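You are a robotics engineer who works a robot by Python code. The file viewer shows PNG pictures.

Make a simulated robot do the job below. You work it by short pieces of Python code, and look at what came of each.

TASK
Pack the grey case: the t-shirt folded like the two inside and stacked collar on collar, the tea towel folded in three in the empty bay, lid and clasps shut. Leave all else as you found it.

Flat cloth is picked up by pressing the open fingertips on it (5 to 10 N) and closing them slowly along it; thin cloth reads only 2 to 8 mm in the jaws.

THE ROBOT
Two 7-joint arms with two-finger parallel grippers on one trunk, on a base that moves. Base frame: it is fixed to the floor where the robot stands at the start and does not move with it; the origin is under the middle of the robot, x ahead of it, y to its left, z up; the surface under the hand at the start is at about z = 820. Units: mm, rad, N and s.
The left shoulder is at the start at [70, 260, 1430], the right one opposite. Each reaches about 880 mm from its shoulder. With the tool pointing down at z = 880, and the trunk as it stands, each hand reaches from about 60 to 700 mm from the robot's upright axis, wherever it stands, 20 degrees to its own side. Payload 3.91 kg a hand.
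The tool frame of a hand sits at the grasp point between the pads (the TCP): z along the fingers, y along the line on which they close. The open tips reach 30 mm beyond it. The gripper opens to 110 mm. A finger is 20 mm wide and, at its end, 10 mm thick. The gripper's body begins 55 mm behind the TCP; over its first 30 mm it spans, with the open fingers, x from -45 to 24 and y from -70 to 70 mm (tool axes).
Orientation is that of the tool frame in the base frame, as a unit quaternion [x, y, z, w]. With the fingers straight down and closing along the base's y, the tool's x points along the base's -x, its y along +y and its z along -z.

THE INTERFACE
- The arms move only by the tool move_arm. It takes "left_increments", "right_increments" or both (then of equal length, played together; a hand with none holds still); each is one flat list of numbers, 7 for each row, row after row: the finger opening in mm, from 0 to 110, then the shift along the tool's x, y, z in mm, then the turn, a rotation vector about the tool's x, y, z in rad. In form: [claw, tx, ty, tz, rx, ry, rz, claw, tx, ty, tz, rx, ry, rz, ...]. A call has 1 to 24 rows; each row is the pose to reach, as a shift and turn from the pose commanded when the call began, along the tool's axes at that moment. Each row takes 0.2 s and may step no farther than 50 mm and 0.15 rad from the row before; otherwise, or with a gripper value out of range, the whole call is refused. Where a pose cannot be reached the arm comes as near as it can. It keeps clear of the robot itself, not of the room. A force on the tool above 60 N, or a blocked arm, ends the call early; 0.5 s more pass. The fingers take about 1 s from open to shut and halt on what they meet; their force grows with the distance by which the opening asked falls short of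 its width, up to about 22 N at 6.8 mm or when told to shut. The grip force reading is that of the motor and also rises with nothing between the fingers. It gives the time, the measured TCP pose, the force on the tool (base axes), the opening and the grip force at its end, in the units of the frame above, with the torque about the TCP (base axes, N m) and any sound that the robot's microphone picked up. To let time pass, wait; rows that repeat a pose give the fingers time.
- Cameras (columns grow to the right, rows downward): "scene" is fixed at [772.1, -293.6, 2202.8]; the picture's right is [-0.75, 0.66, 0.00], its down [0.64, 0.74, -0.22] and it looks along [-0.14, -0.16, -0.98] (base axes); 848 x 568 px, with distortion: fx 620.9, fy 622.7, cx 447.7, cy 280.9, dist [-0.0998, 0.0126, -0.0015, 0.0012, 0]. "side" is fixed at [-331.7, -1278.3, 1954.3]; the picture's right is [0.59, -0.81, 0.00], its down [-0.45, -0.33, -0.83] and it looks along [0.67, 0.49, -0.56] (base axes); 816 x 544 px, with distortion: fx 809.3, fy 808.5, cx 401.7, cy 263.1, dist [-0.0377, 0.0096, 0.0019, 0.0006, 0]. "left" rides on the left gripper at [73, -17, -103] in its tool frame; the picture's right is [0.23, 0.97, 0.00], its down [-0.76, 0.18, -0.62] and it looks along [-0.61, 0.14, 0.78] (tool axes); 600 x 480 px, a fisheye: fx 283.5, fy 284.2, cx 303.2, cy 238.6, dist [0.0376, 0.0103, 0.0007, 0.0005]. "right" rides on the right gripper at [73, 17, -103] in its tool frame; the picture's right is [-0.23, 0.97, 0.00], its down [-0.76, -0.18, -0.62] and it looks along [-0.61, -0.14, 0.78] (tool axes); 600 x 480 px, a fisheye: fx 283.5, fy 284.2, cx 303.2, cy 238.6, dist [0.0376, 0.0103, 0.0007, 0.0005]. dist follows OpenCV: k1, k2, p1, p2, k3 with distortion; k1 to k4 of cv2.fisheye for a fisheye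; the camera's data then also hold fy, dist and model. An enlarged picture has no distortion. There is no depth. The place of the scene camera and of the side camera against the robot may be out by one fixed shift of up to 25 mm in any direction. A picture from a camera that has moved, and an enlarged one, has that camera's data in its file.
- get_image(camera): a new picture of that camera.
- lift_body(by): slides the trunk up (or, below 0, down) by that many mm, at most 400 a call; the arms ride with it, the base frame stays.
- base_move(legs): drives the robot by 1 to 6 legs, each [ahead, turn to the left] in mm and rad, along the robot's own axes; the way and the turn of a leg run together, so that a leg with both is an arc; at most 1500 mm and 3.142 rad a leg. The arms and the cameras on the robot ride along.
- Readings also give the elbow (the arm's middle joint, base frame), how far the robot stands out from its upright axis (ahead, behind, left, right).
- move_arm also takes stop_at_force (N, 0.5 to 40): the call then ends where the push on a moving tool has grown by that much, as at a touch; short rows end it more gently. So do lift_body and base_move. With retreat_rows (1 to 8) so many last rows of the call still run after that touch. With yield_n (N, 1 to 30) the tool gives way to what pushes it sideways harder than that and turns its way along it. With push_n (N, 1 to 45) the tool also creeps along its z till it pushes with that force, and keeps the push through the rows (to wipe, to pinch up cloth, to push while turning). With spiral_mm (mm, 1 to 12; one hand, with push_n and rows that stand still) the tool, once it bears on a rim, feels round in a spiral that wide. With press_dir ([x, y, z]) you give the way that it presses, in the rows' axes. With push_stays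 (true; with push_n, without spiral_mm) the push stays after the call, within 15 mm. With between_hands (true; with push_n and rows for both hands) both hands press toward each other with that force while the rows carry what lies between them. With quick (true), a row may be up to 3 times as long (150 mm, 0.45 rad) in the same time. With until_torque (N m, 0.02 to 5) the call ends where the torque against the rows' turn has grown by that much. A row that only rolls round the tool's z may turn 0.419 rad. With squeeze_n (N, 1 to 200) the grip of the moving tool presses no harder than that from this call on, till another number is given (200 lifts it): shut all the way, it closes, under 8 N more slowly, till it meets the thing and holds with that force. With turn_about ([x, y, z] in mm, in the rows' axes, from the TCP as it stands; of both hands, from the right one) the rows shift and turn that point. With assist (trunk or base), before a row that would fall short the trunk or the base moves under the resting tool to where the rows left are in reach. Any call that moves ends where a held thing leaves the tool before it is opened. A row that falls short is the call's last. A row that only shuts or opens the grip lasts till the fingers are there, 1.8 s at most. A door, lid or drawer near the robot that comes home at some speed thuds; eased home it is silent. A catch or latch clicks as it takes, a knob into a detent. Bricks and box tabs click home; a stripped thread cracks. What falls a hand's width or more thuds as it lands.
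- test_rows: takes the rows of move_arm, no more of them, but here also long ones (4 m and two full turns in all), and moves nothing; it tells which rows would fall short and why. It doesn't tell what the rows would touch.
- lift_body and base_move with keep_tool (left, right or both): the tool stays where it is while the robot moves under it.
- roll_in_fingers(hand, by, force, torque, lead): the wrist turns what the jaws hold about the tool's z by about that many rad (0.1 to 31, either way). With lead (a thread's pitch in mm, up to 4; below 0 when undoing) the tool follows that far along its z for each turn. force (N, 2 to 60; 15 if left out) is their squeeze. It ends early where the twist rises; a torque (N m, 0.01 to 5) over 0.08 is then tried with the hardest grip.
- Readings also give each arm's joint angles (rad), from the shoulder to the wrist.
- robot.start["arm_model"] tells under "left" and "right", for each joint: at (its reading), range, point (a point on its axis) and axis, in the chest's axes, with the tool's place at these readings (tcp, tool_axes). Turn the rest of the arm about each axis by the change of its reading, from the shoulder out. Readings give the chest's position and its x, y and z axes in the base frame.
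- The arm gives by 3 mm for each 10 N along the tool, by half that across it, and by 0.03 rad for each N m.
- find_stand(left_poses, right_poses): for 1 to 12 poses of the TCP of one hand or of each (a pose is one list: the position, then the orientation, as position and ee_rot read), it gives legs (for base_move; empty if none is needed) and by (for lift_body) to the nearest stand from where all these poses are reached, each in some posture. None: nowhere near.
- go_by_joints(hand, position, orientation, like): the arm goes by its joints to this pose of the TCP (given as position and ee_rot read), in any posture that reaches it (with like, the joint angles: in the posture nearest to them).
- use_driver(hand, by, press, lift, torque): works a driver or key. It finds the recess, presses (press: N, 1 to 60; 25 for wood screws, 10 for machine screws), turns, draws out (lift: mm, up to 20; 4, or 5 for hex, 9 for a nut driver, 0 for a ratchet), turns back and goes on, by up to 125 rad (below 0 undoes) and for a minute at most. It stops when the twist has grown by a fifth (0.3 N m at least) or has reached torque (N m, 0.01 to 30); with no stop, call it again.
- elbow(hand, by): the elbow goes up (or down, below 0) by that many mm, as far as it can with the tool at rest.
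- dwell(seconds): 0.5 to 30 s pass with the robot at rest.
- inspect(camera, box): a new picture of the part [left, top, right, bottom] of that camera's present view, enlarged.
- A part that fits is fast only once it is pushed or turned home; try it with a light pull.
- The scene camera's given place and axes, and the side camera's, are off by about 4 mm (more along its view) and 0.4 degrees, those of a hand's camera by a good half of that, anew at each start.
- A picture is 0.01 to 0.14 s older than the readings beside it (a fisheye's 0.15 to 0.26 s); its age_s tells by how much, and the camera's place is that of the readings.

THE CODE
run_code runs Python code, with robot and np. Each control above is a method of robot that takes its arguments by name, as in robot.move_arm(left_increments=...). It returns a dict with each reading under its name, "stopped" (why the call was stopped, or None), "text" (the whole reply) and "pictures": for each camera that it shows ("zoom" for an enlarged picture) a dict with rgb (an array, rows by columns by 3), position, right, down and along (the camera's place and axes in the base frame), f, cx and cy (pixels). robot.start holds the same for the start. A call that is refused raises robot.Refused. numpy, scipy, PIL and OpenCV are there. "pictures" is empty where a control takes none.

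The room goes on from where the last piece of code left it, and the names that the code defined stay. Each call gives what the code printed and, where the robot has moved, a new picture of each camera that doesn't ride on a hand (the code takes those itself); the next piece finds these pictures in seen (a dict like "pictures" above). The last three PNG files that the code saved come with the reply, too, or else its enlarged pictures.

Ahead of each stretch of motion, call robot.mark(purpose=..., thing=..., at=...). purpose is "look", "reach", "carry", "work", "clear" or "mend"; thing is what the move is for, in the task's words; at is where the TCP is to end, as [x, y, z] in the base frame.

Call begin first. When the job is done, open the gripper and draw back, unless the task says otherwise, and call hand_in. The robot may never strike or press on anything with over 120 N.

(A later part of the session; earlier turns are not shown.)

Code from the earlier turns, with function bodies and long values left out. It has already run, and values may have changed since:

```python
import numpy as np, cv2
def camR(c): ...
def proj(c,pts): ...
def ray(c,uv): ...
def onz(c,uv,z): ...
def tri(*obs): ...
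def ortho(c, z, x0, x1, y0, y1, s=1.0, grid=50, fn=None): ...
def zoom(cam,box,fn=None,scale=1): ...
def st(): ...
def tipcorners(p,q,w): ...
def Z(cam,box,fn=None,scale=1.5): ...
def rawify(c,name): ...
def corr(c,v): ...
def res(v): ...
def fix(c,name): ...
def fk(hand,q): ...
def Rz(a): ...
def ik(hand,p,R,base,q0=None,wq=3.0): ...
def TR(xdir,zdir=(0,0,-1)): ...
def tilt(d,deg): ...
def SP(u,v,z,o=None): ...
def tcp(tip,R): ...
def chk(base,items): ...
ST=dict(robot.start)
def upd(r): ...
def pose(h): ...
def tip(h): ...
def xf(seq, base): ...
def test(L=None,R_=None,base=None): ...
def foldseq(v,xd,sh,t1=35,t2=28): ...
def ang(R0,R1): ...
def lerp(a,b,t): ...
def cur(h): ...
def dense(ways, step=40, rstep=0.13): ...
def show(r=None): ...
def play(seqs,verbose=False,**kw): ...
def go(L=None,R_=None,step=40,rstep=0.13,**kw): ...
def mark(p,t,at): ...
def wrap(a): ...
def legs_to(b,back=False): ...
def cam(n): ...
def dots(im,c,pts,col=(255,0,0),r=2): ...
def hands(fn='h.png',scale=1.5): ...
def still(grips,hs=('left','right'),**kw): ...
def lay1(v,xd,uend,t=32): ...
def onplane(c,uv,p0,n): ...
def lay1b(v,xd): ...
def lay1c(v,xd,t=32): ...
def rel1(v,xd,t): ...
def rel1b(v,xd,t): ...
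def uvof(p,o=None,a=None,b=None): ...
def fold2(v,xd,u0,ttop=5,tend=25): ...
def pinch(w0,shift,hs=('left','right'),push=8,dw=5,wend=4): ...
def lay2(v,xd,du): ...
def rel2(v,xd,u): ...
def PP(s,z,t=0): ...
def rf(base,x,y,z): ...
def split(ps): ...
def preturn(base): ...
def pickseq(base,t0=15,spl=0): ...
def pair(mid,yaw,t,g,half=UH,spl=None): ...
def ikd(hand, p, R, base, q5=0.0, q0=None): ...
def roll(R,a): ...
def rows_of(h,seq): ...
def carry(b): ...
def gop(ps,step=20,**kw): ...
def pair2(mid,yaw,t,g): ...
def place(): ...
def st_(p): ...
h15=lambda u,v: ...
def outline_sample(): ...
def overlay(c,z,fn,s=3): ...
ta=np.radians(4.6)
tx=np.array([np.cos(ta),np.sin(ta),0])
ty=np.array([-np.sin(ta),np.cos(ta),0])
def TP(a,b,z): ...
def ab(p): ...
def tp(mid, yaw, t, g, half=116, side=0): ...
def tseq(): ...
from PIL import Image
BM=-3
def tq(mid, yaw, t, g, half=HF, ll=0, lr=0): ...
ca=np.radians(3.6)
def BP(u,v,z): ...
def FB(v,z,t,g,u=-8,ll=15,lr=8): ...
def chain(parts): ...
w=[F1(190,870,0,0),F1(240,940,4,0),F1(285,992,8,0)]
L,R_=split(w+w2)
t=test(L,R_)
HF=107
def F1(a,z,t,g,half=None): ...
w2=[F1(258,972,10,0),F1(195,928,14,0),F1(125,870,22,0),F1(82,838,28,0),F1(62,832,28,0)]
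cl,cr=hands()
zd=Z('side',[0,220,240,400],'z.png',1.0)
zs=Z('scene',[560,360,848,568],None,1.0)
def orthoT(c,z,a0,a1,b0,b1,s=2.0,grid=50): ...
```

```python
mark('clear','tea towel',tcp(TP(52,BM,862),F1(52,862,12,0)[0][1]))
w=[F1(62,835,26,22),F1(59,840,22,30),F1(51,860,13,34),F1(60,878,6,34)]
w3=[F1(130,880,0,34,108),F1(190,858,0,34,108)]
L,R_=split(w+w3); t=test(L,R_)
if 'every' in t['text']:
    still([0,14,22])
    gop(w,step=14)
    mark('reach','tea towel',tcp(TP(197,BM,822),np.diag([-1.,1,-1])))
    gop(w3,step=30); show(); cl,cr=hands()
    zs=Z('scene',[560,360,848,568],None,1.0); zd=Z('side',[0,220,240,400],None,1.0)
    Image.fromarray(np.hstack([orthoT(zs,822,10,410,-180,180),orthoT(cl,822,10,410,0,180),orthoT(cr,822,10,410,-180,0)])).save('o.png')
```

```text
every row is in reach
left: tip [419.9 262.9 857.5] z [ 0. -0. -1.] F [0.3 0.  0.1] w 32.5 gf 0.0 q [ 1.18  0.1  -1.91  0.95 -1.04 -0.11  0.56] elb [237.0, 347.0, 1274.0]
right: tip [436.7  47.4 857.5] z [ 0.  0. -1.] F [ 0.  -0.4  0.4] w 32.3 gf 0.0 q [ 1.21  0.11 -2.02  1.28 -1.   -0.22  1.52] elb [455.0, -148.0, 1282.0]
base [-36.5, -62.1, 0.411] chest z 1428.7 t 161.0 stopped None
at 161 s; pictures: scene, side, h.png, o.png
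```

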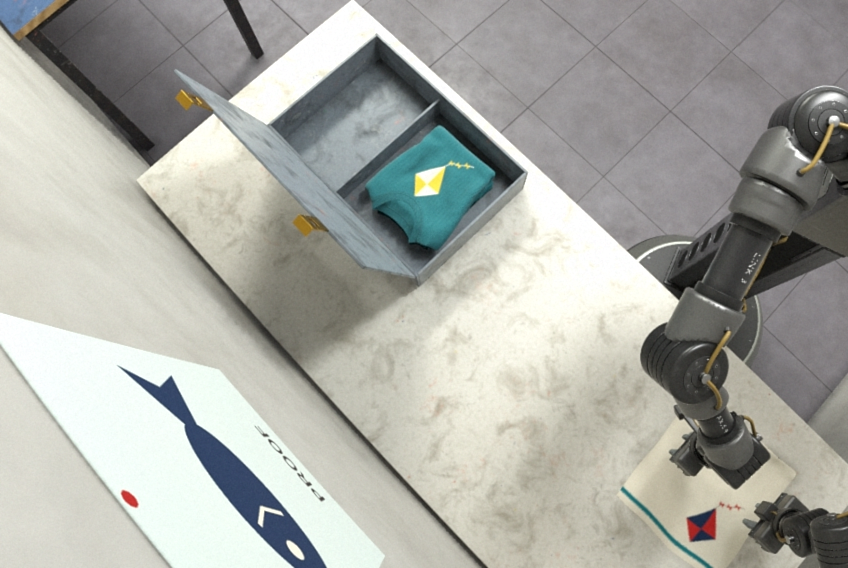

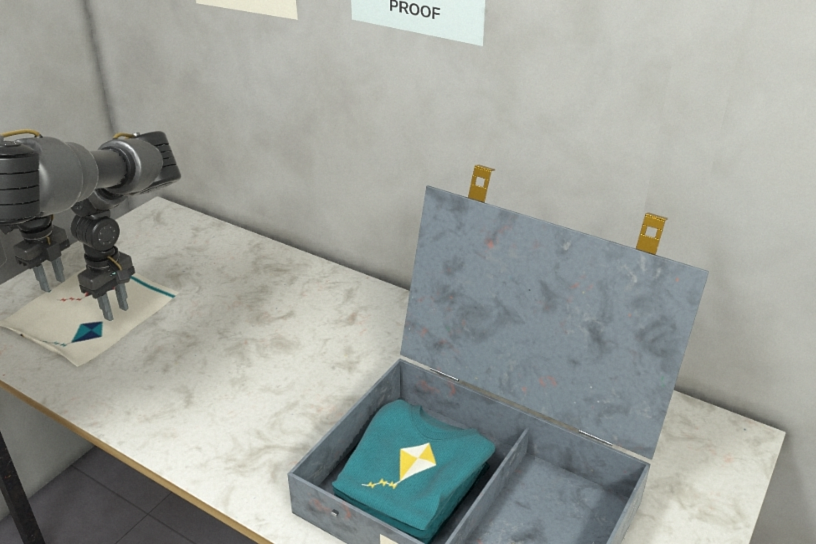

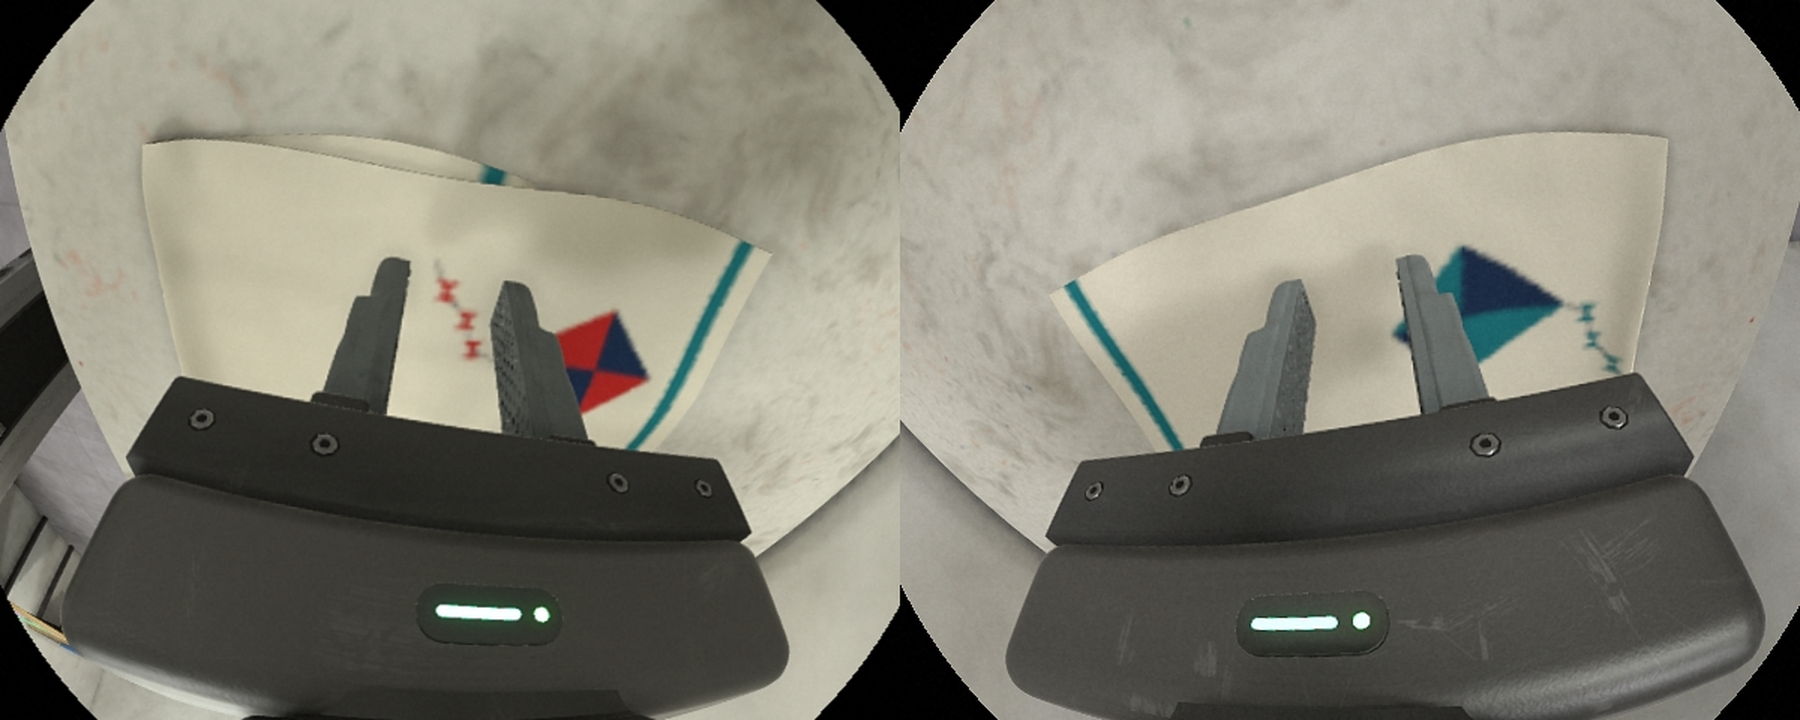

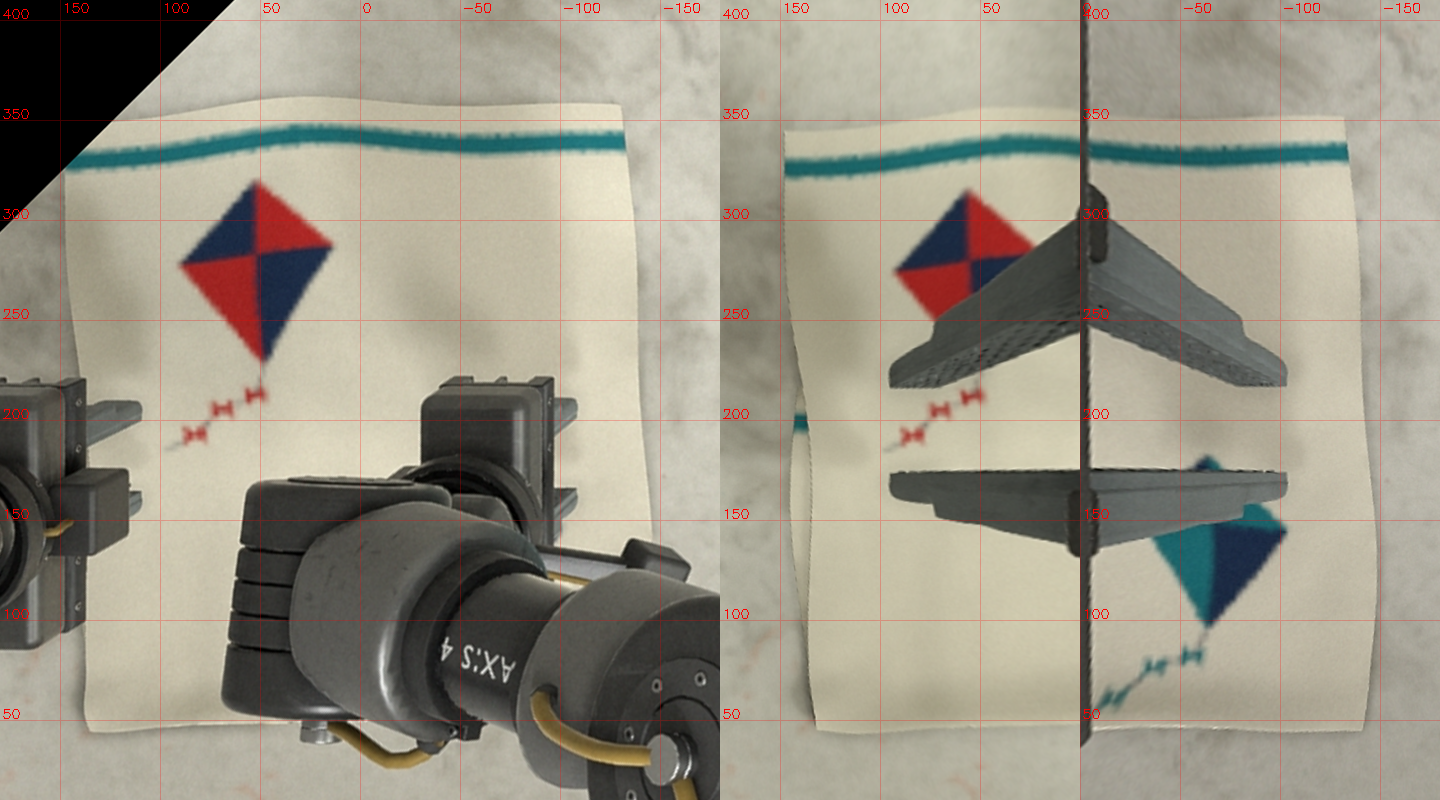

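```python
gop([F1(198,828,0,34,108)],step=30)
r=still([34]*5,push_n=8); show()
mark('work','tea towel',tcp(TP(215,BM,1090),F1(215,1090,30,0)[0][1]))
r=still([34,34,26,18,0,0],push_n=8); show(); cl,cr=hands()
```

```text
left: tip [427.6 263.3 822. ] z [-0.    0.01 -1.  ] F [-2.2  0.9 10.4] w 32.1 gf 0.0 q [ 1.11 -0.01 -1.97  0.68 -0.98 -0.02  0.45] elb [240.0, 305.0, 1250.0]
right: tip [443.9  47.9 820.9] z [ 0. -0. -1.] F [ 0.8 -0.9  8.2] w 32.1 gf 0.1 q [ 1.14  0.07 -2.05  1.11 -0.94 -0.18  1.42] elb [439.0, -139.0, 1257.0]
base [-36.5, -62.1, 0.411] chest z 1428.9 t 163.4 stopped None
left: tip [427.7 262.5 822.1] z [ 0.  0. -1.] F [ 0.  -0.4  7.6] w 7.0 gf 15.0 q [ 1.11  0.   -1.96  0.7  -0.98 -0.03  0.45] elb [240.0, 308.0, 1249.0]
right: tip [444.4  48.4 821.1] z [ 0.  0. -1.] F [-0.6  0.3  7.4] w 2.4 gf 3.2 q [ 1.14  0.07 -2.04  1.11 -0.94 -0.18  1.42] elb [439.0, -139.0, 1256.0]
base [-36.5, -62.1, 0.411] chest z 1428.7 t 169.9 stopped None
at 170 s; pictures: scene, side, h.png
```

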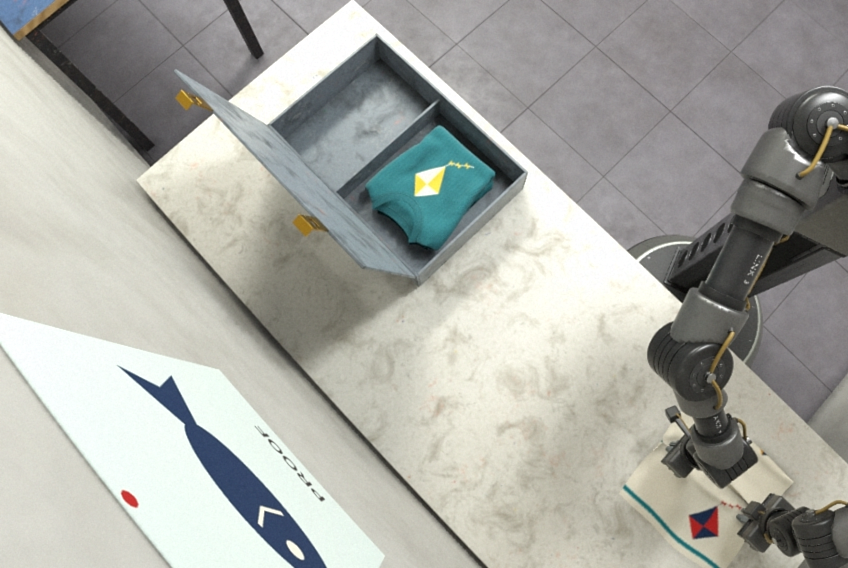

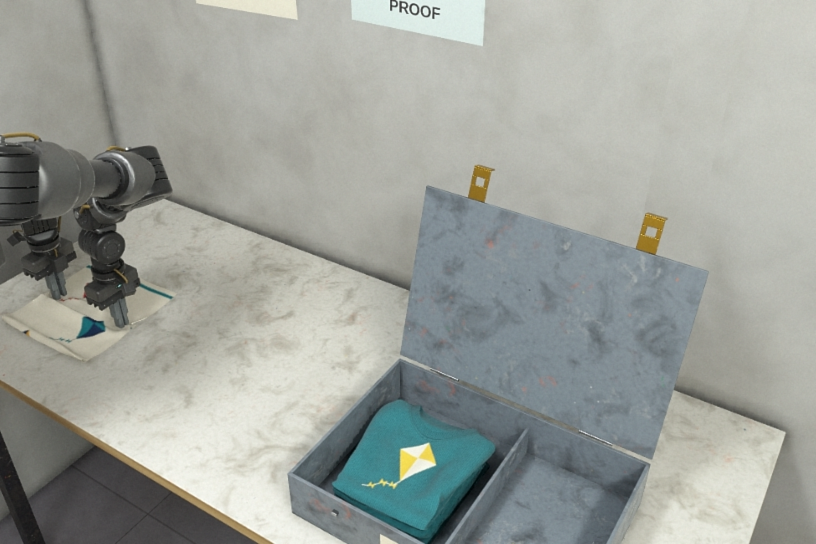

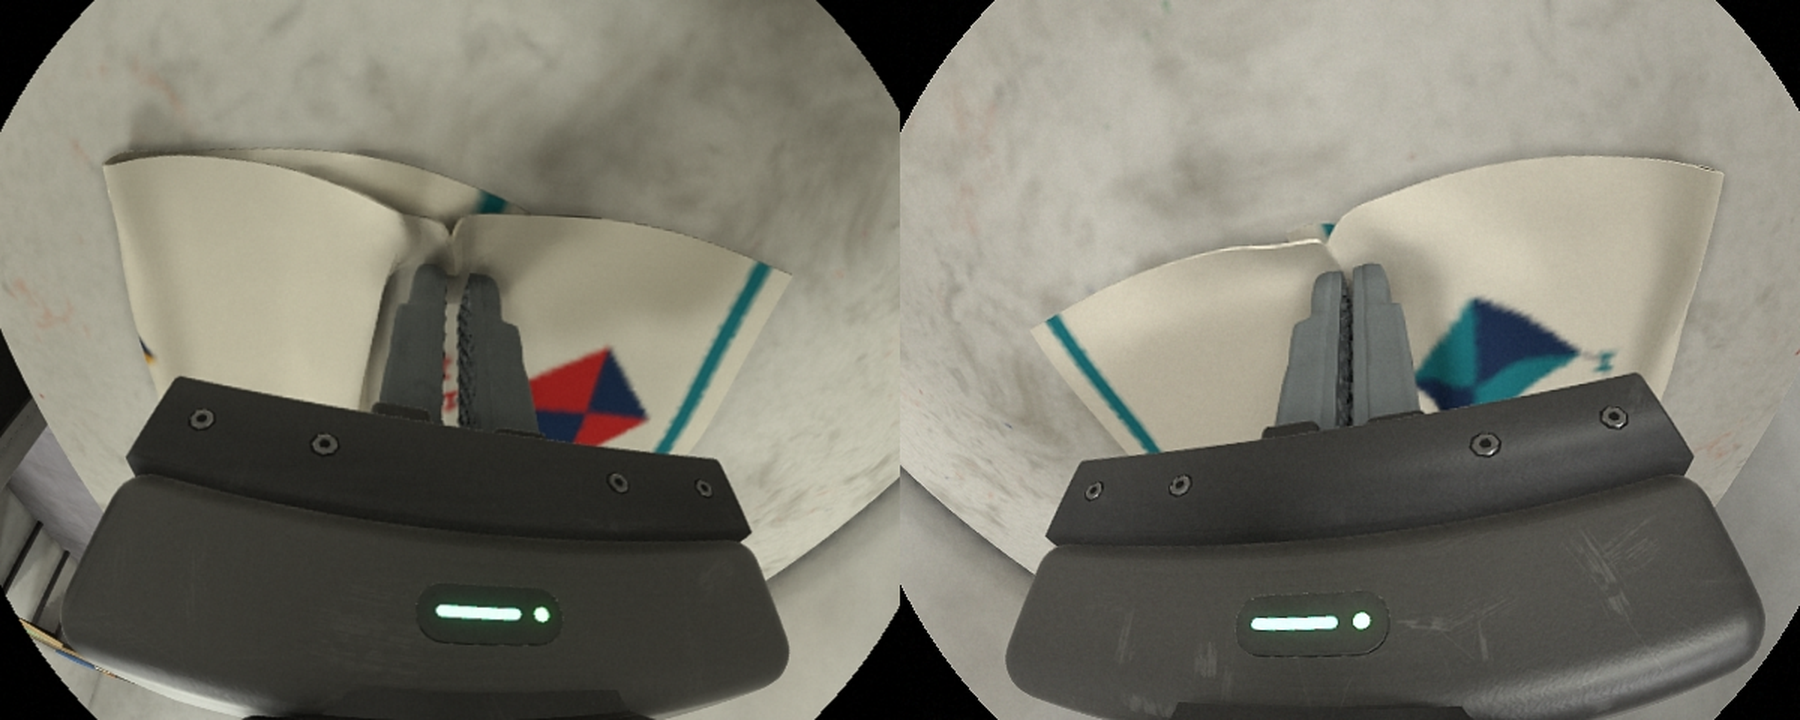

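```python
a=Z('left',[220,90,400,230],None,1.4); b=Z('right',[210,90,390,230],None,1.4)
Image.fromarray(np.hstack([a['rgb'],b['rgb']])).save('h.png')
zs=Z('scene',[600,400,820,568],'z1.png',1.4); zd=Z('side',[0,250,180,380],'z2.png',1.4)
```

```text
at 170 s; pictures: h.png, z1.png, z2.png
```

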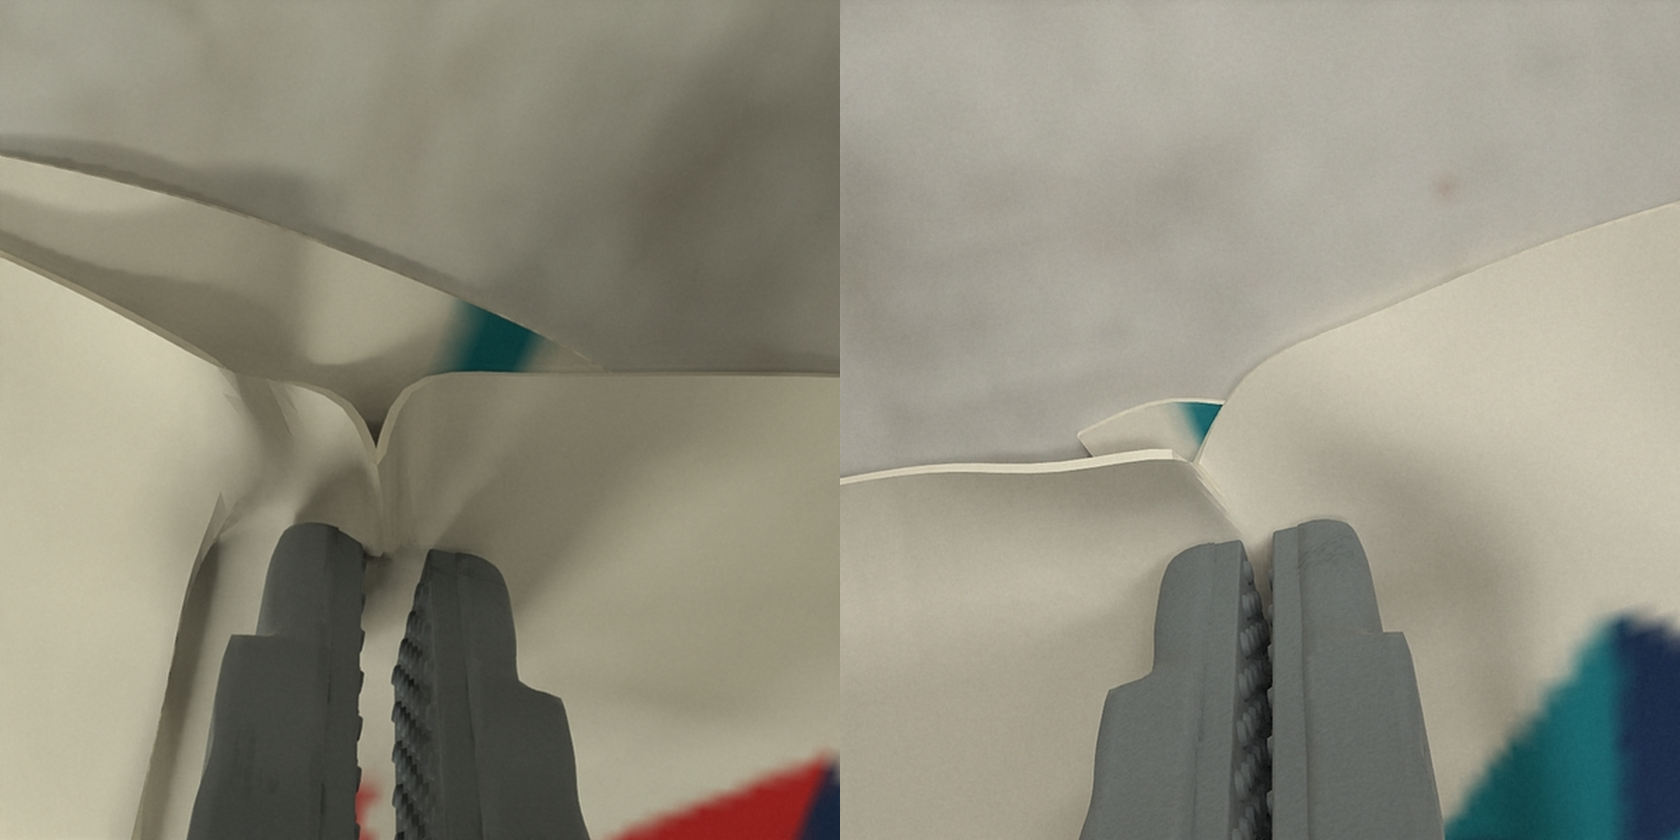

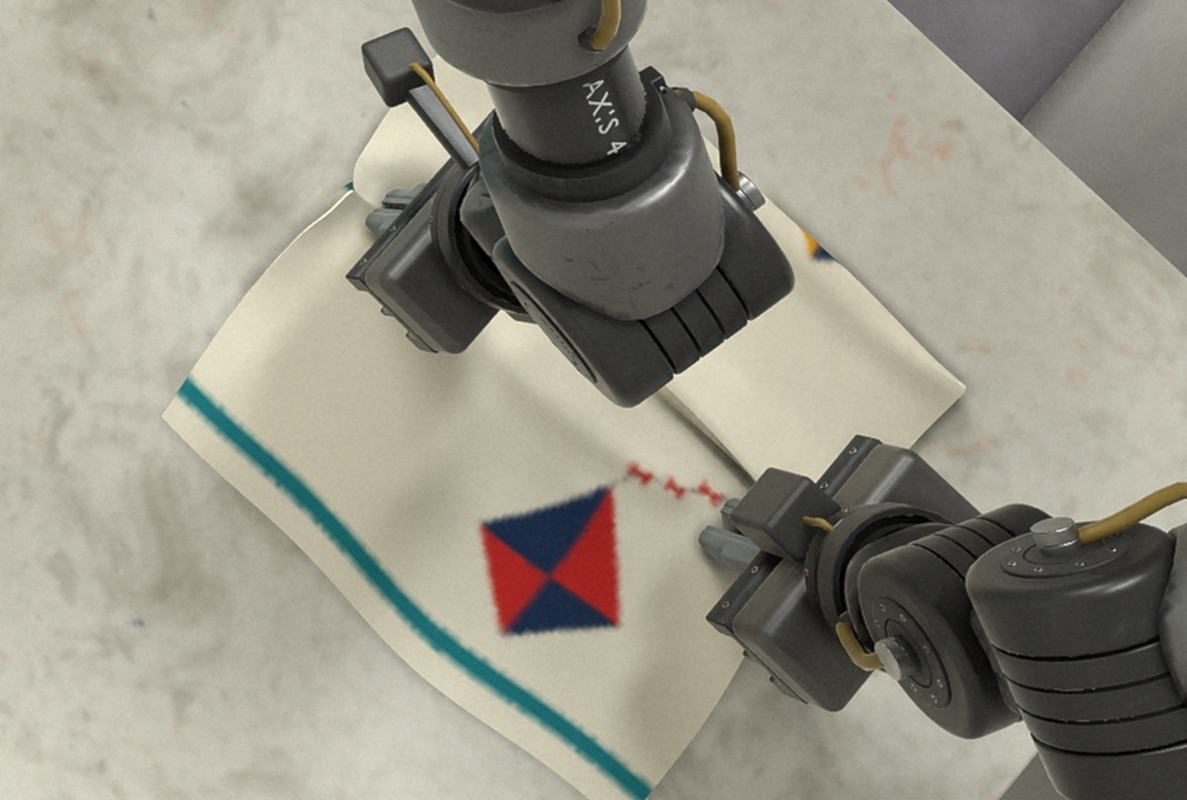

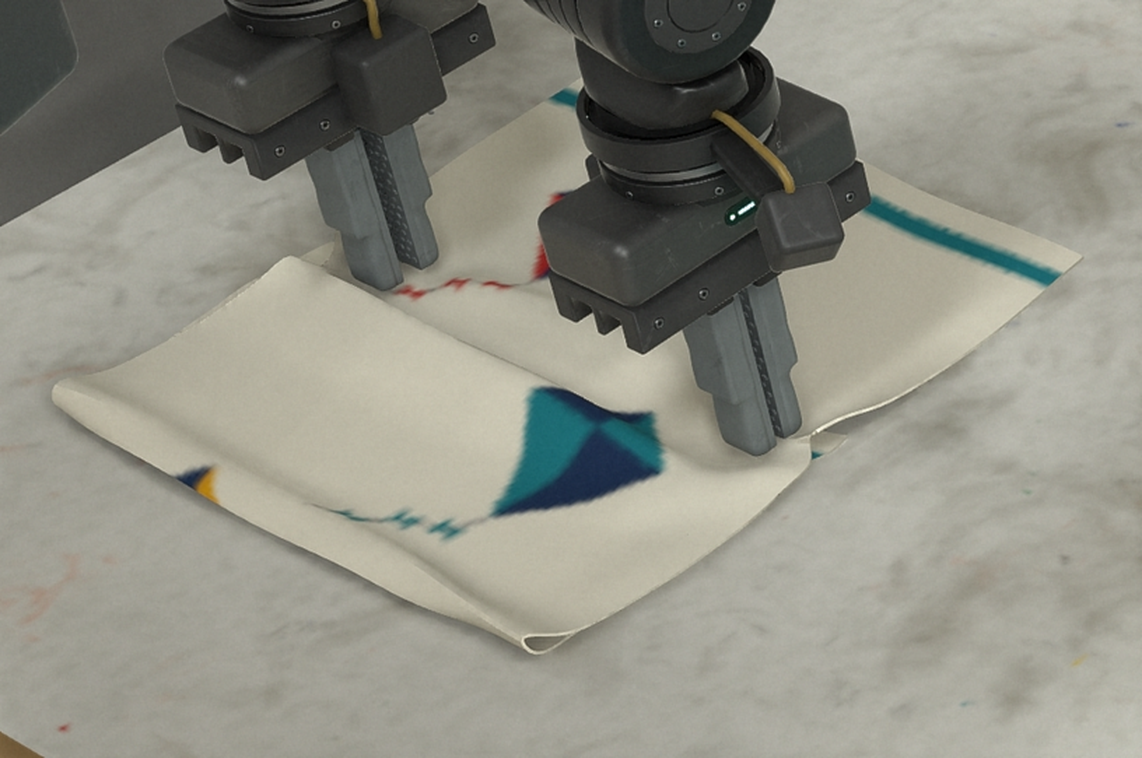

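```python
gop([F1(198,867,2,0,107.5)],step=15); show()
a=Z('left',[190,70,430,250],None,1.4); b=Z('right',[180,70,420,250],None,1.4)
Image.fromarray(np.hstack([a['rgb'],b['rgb']])).save('h.png')
zd=Z('side',[0,250,180,380],'z2.png',1.4)
```

```text
stopped in row 3 (right hand): the held thing left the tool; the commanded pose is now the measured one
left: tip [426.4 263.7 850.3] z [ 0.02 -0.   -1.  ] F [ 0.   0.5 -0.1] w 2.4 gf 5.5 q [ 1.16  0.09 -1.9   0.91 -1.02 -0.12  0.53] elb [236.0, 342.0, 1268.0]
right: tip [444.1  47.9 850. ] z [ 0.02  0.   -1.  ] F [-0.3  0.1  0. ] w 0.0 gf 17.5 q [ 1.19  0.1  -2.01  1.24 -1.   -0.23  1.48] elb [452.0, -149.0, 1274.0]
base [-36.5, -62.1, 0.411] chest z 1428.6 t 170.9 stopped stopped in row 3 (right hand): the held thing left the tool; the commanded pose is now the measured one
at 171 s; pictures: scene, side, h.png, z2.png
```

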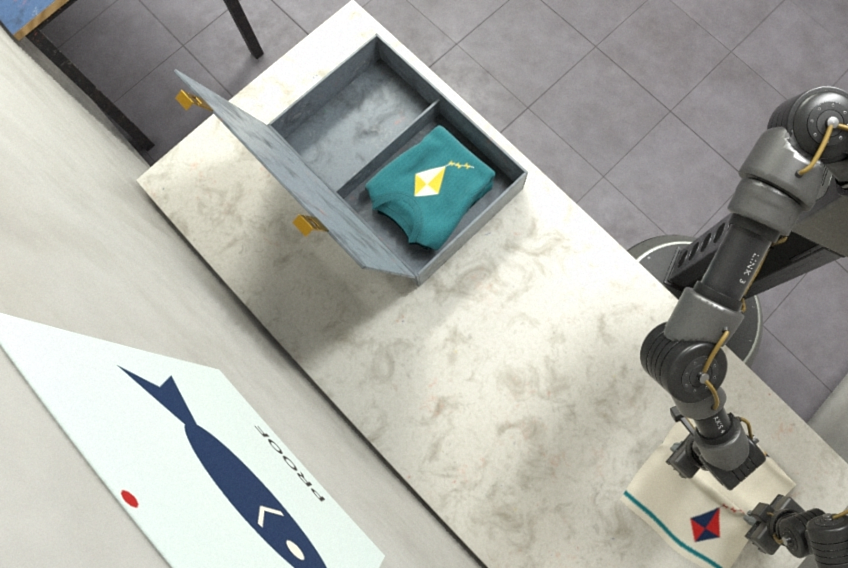

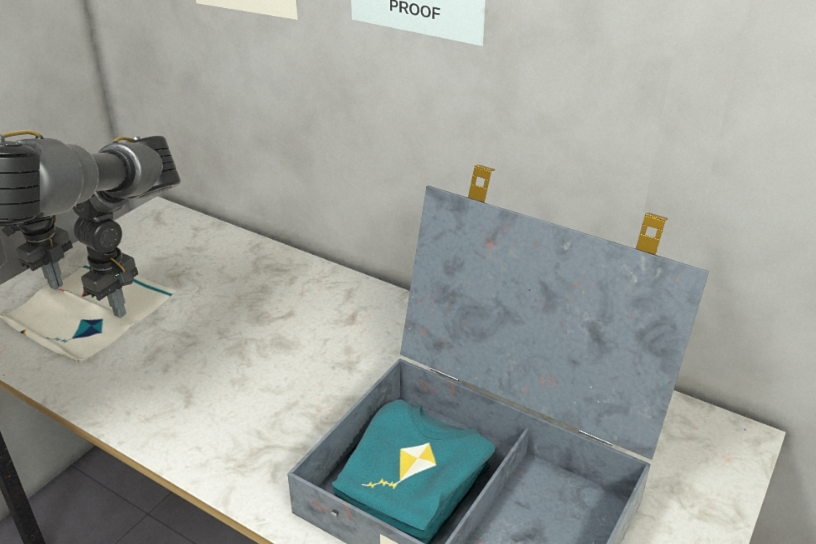

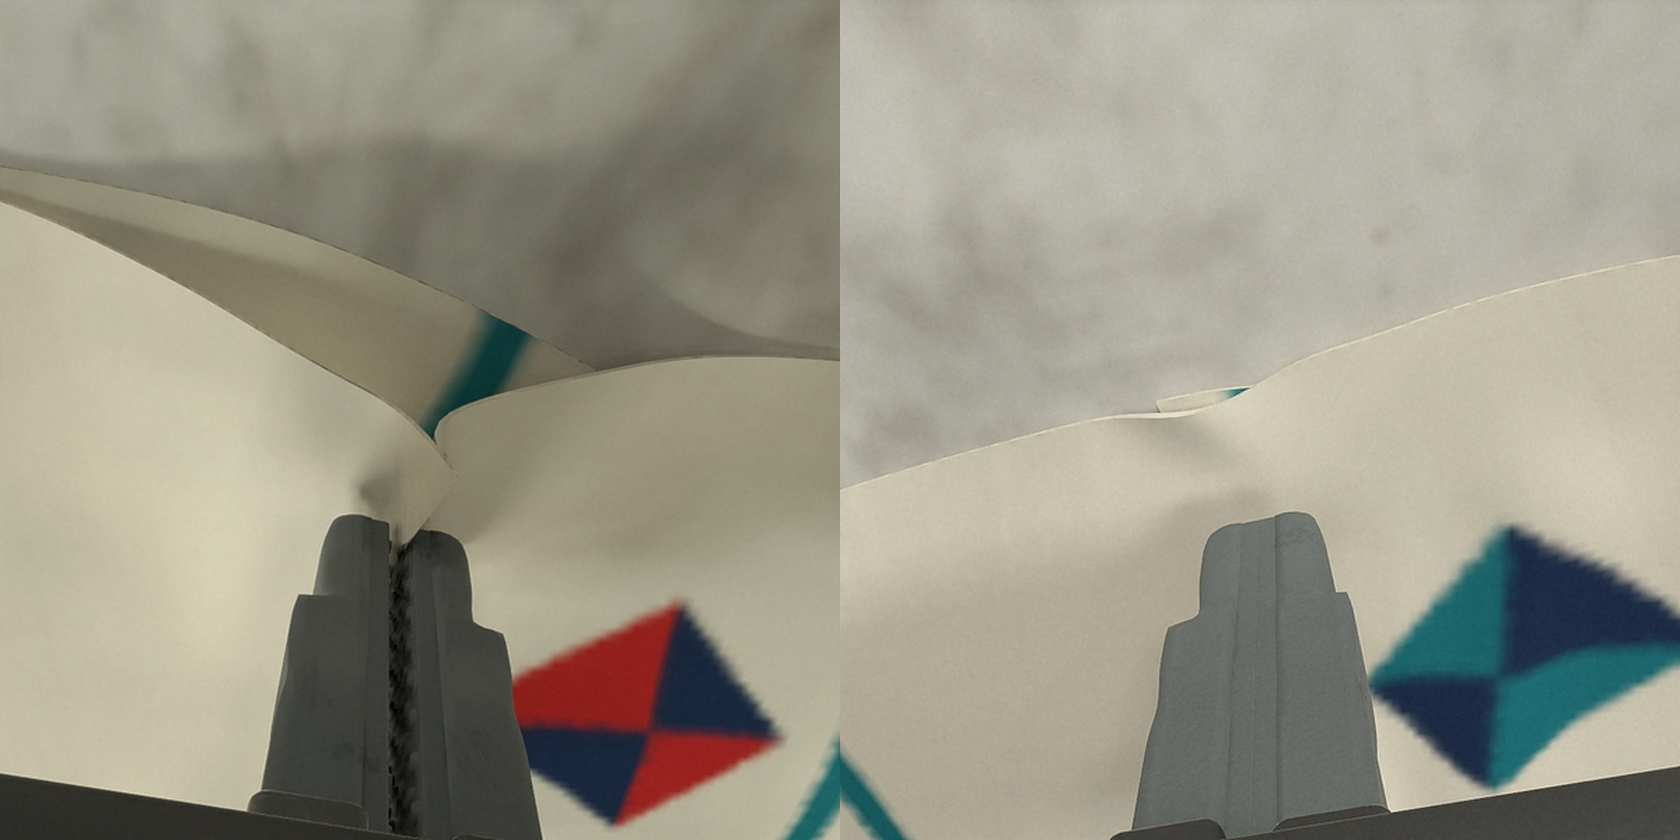

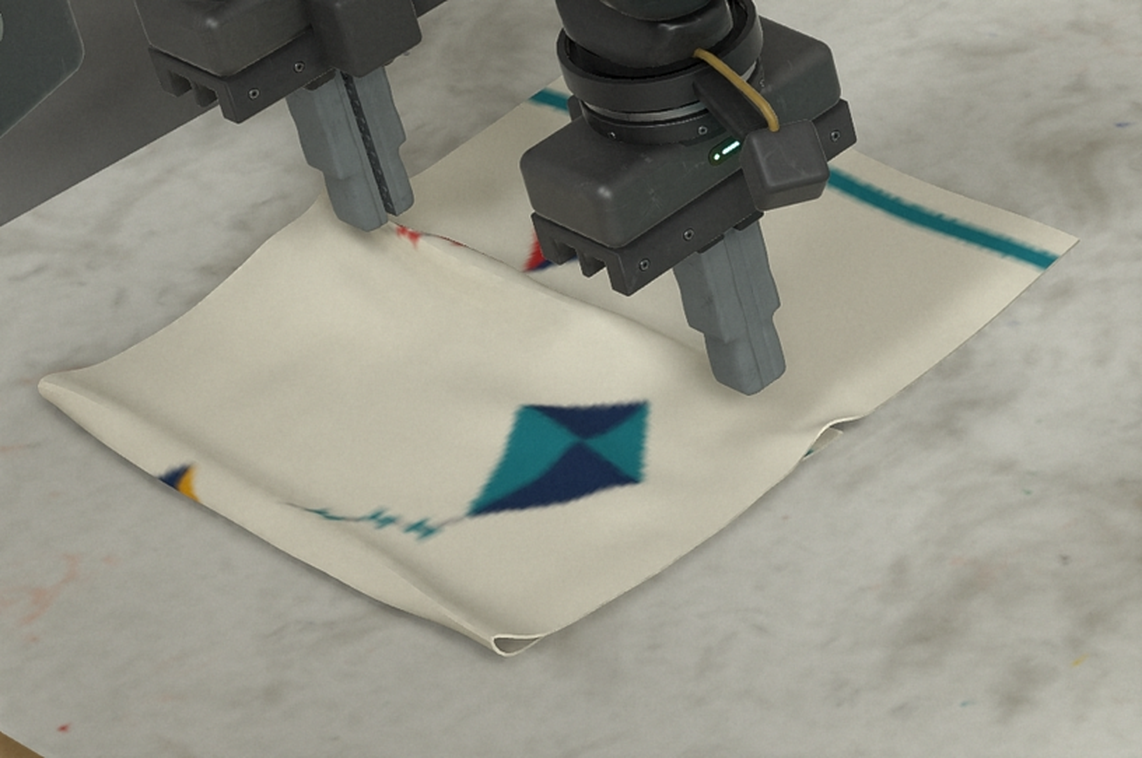

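```python
zs=Z('scene',[560,360,848,568],None,1.0); zd=Z('side',[0,220,240,400],None,1.0); cl,cr=cam('left'),cam('right')
Image.fromarray(np.hstack([orthoT(zs,822,10,410,-180,180),orthoT(cl,822,10,410,0,180),orthoT(cr,822,10,410,-180,0)])).save('o.png')
print(ST['left_ft_torque'],ST['right_ft_torque'])
b1=tuple(ST['robot x, y, heading'])
def FB(v,z,t,g,u=-8,ll=0,lr=0,half=107): return tq(BP(u,v,z),ca-np.pi/2,t,g,half=half,ll=ll,lr=lr)
for tt,aa in [(55,230),(65,260),(75,300)]:
    sW=[F1(200,822,0,0),F1(170,980,10,0),F1(190,1120,33,0),F1(aa,1270,tt,0)]
    sB=[FB(-70,1270,tt,0),FB(-90,1150,38,0),FB(0,1055,22,0),FB(90,972,8,0,ll=5),FB(10,905,2,0,ll=12,lr=5),FB(-65,850,-6,0,ll=15,lr=8),FB(-70,980,0,30,ll=10)]
    for b2 in [(70,-620,-0.85),(90,-600,-1.0),(100,-560,-1.15)]:
        print(tt,b2); L,R_=chain([(sW,b1),(sB,b2)]); test(L,R_)
```

```text
[-0.08, 0.0, -0.01] [-0.02, -0.03, 0.01]
55 (70, -620, -0.85)
left hand would fall short: row 10, 11 (row 10: joint 3 at its end (1 is at the shoulder); short by 45.0 mm and 0.07 rad; another posture of the arm reaches the last pose; with assist the robot looks for a place from which the rows are in reach)
right hand would fall short: row 5, 6 (row 5: the arm would meet the robot's body; short by 40.0 mm and 0.279 rad; another posture of the arm reaches the last pose; with assist the robot looks for a place from which the rows are in reach)
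55 (90, -600, -1.0)
left hand would fall short: row 10, 11 (row 10: joint 3 at its end (1 is at the shoulder); short by 25.0 mm and 0.035 rad; another posture of the arm reaches the last pose; with assist the robot looks for a place from which the rows are in reach)
right hand would fall short: row 5, 6 (row 5: the arm would meet the robot's body; short by 83.0 mm and 0.157 rad; another posture of the arm reaches the last pose; with assist the robot looks for a place from which the rows are in reach)
55 (100, -560, -1.15)
left hand would fall short: row 10 (row 10: joint 3 at its end (1 is at the shoulder); short by 20.0 mm and 0.035 rad; another posture of the arm reaches the last pose; with assist the robot looks for a place from which the rows are in reach)
right hand would fall short: row 5, 6, 10 (row 5: the arm would meet the robot's body; short by 130.0 mm and 0.017 rad; the last pose is in reach with the trunk moved by -150.0 mm; with assist the robot looks for a place from which the rows are in reach)
65 (70, -620, -0.85)
left hand would fall short: row 10, 11 (row 10: joint 3 at its end (1 is at the shoulder); short by 45.0 mm and 0.07 rad; another posture of the arm reaches the last pose; with assist the robot looks for a place from which the rows are in reach)
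right hand would fall short: row 4, 5, 6 (row 4: the arm would meet the robot's body; short by 45.0 mm and 0.175 rad; another posture of the arm reaches the last pose; with assist the robot looks for a place from which the rows are in reach)
65 (90, -600, -1.0)
left hand would fall short: row 10, 11 (row 10: joint 3 at its end (1 is at the shoulder); short by 25.0 mm and 0.035 rad; another posture of the arm reaches the last pose; with assist the robot looks for a place from which the rows are in reach)
right hand would fall short: row 4, 5, 6 (row 4: the arm would meet the robot's body; short by 45.0 mm and 0.175 rad; another posture of the arm reaches the last pose; with assist the robot looks for a place from which the rows are in reach)
65 (100, -560, -1.15)
left hand would fall short: row 10 (row 10: joint 3 at its end (1 is at the shoulder); short by 21.0 mm and 0.035 rad; another posture of the arm reaches the last pose; with assist the robot looks for a place from which the rows are in reach)
right hand would fall short: row 4, 5, 6, 10 (row 4: the arm would meet the robot's body; short by 45.0 mm and 0.175 rad; the last pose is in reach with the trunk moved by -150.0 mm; with assist the robot looks for a place from which the rows are in reach)
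75 (70, -620, -0.85)
left hand would fall short: row 10, 11 (row 10: joint 3 at its end (1 is at the shoulder); short by 45.0 mm and 0.07 rad; another posture of the arm reaches the last pose; with assist the robot looks for a place from which the rows are in reach)
right hand would fall short: row 4, 5, 6 (row 4: the arm would meet the robot's body; short by 70.0 mm and 0.314 rad; another posture of the arm reaches the last pose; with assist the robot looks for a place from which the rows are in reach)
75 (90, -600, -1.0)
left hand would fall short: row 10, 11 (row 10: joint 3 at its end (1 is at the shoulder); short by 25.0 mm and 0.035 rad; another posture of the arm reaches the last pose; with assist the robot looks for a place from which the rows are in reach)
right hand would fall short: row 4, 5, 6 (row 4: the arm would meet the robot's body; short by 70.0 mm and 0.314 rad; another posture of the arm reaches the last pose; with assist the robot looks for a place from which the rows are in reach)
75 (100, -560, -1.15)
left hand would fall short: row 10 (row 10: joint 3 at its end (1 is at the shoulder); short by 20.0 mm and 0.035 rad; another posture of the arm reaches the last pose; with assist the robot looks for a place from which the rows are in reach)
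right hand would fall short: row 4, 5, 6, 10 (row 4: the arm would meet the robot's body; short by 70.0 mm and 0.314 rad; the last pose is in reach with the trunk moved by -150.0 mm; with assist the robot looks for a place from which the rows are in reach)
at 171 s; pictures: scene, side, o.png
```

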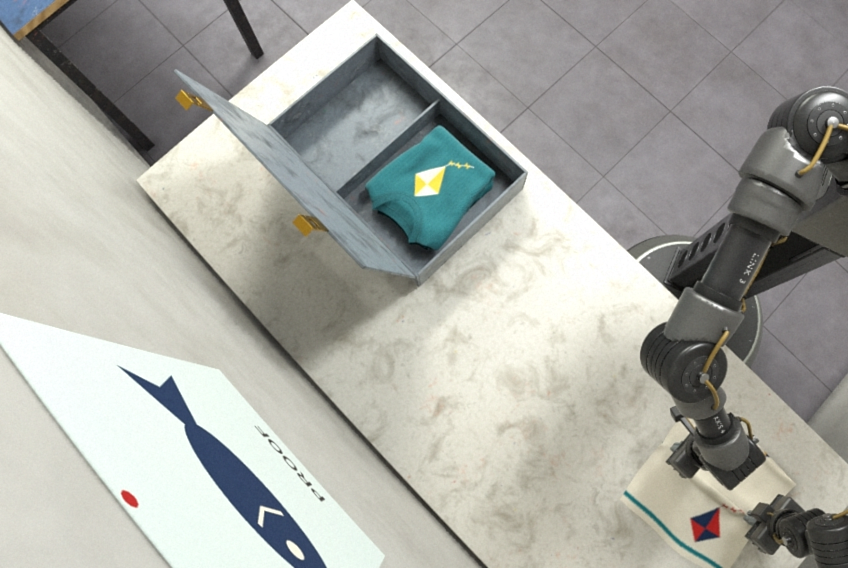

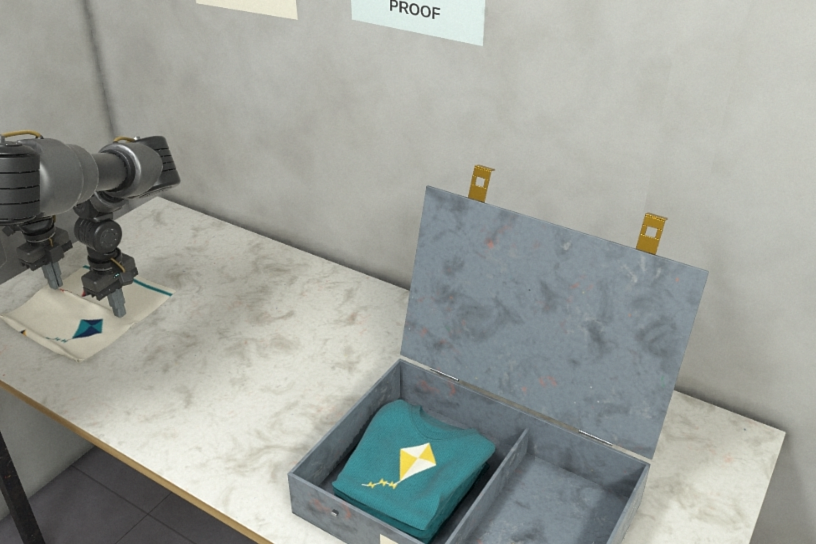

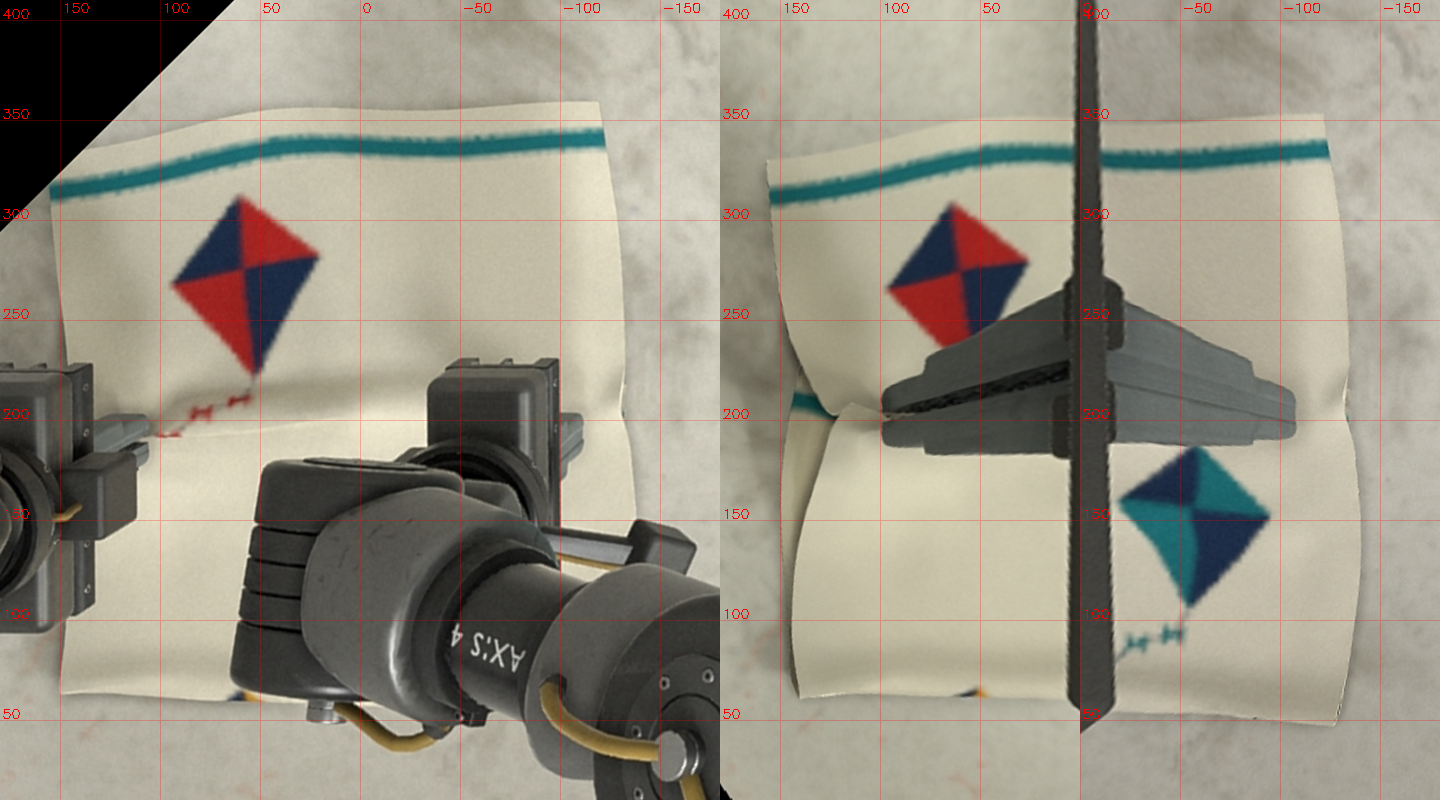

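```python
import re, itertools
def tst(L=None,R_=None):
    kw={}
    if L: kw['left_increments']=rows_of('left',L)
    if R_: kw['right_increments']=rows_of('right',R_)
    try: t=robot.test_rows(**kw)['text']
    except robot.Refused as e: return 'refused '+str(e)
    if 'every' in t: return 'OK'
    return ' | '.join(re.sub(r'\(1 is at the shoulder\)|would fall short:','',l).split('rad')[0] for l in t.split('\n'))
def F2(a,z,t,g,ll=0,lr=0,half=107): return tq(TP(a,BM,z),ta,t,g,half=half,ll=ll,lr=lr)
for tt,aa,sp in [(35,230,10),(45,230,10),(45,280,10),(45,280,20),(55,300,20),(35,280,20),(25,240,20),(25,180,20)]:
    sW=[F2(200,822,0,0),F2(170,980,10,0),F2(190,1120,tt*0.6,0,-sp/2,sp/2),F2(aa,1270,tt,0,-sp,sp)]
    print(tt,aa,sp,tst(*split(sW)))
```

```text
35 230 10 OK
45 230 10 OK
45 280 10 OK
45 280 20 OK
55 300 20 OK
35 280 20 OK
25 240 20 OK
25 180 20 OK
at 171 s; pictures: scene, side
```

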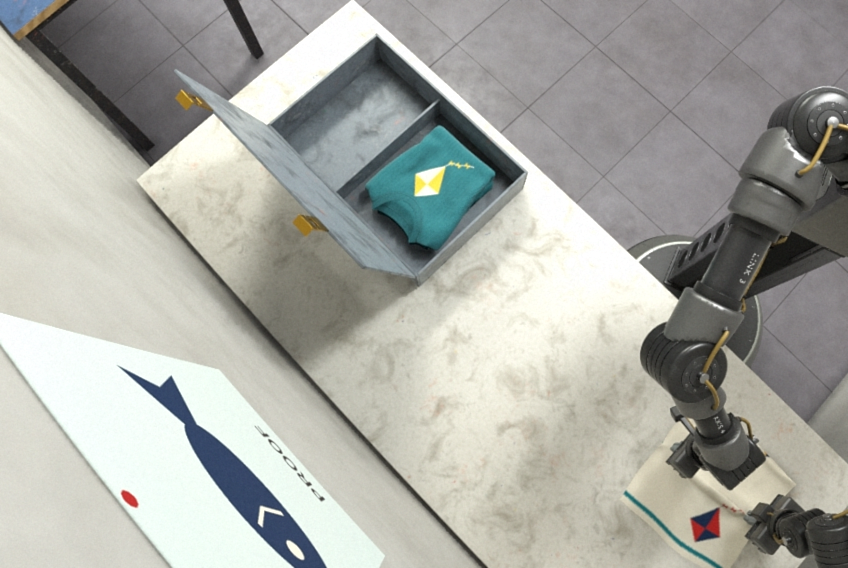

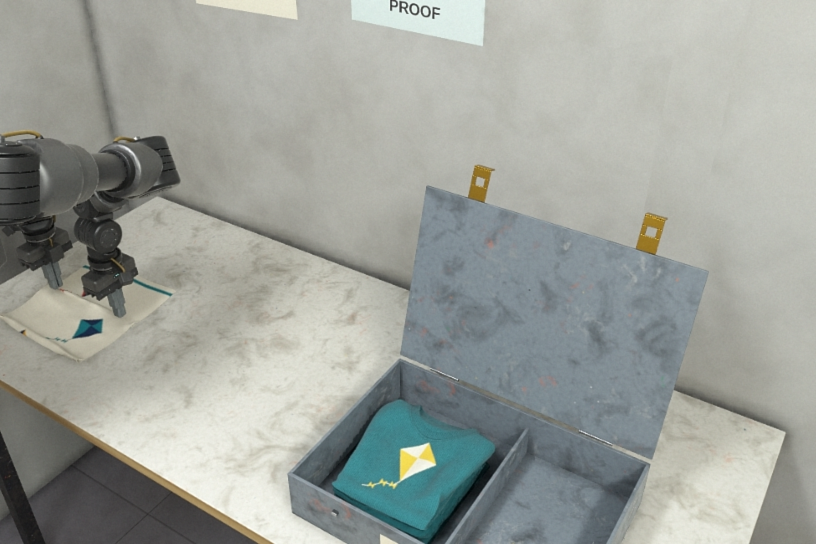

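```python
def mkW(tt,aa,sp): return [F2(200,822,0,0),F2(150,980,5,0),F2(170,1120,tt*0.55,0,0,sp/2),F2(aa,1270,tt,0,0,sp)]
def mkB(tt,sp,te=0): return [FB(-70,1270,tt,0,lr=sp),FB(-92,1150,tt*0.6,0,lr=sp),FB(0,1060,12,0,lr=sp),FB(92,975,5,0,ll=3,lr=sp),FB(10,905,2,0,ll=12,lr=sp),FB(-65,845,te,0,ll=15,lr=sp),FB(-72,980,te,30,ll=10,lr=sp)]
for tt,aa,sp in [(35,220,10),(30,220,10)]:
  for b2 in [(70,-620,-0.85),(100,-660,-0.85),(110,-640,-1.0),(110,-690,-1.0),(110,-620,-1.15),(110,-680,-1.15),(110,-720,-0.8)]:
    print(tt,b2,tst(*chain([(mkW(tt,aa,sp),b1),(mkB(tt,sp),b2)])))
```

```text
35 (70, -620, -0.85) left hand  row 10, 11 (row 10: joint 3 at its end ; short by 33.0 mm and 0.017 
35 (100, -660, -0.85) OK
35 (110, -640, -1.0) OK
35 (110, -690, -1.0) OK
35 (110, -620, -1.15) OK
35 (110, -680, -1.15) right hand  row 5 (row 5: the arm would meet the robot's body; short by 9.0 mm and 0.0 
35 (110, -720, -0.8) OK
30 (70, -620, -0.85) left hand  row 10, 11 (row 10: joint 3 at its end ; short by 33.0 mm and 0.017 
30 (100, -660, -0.85) OK
30 (110, -640, -1.0) OK
30 (110, -690, -1.0) OK
30 (110, -620, -1.15) OK
30 (110, -680, -1.15) OK
30 (110, -720, -0.8) OK
at 171 s; pictures: scene, side
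```

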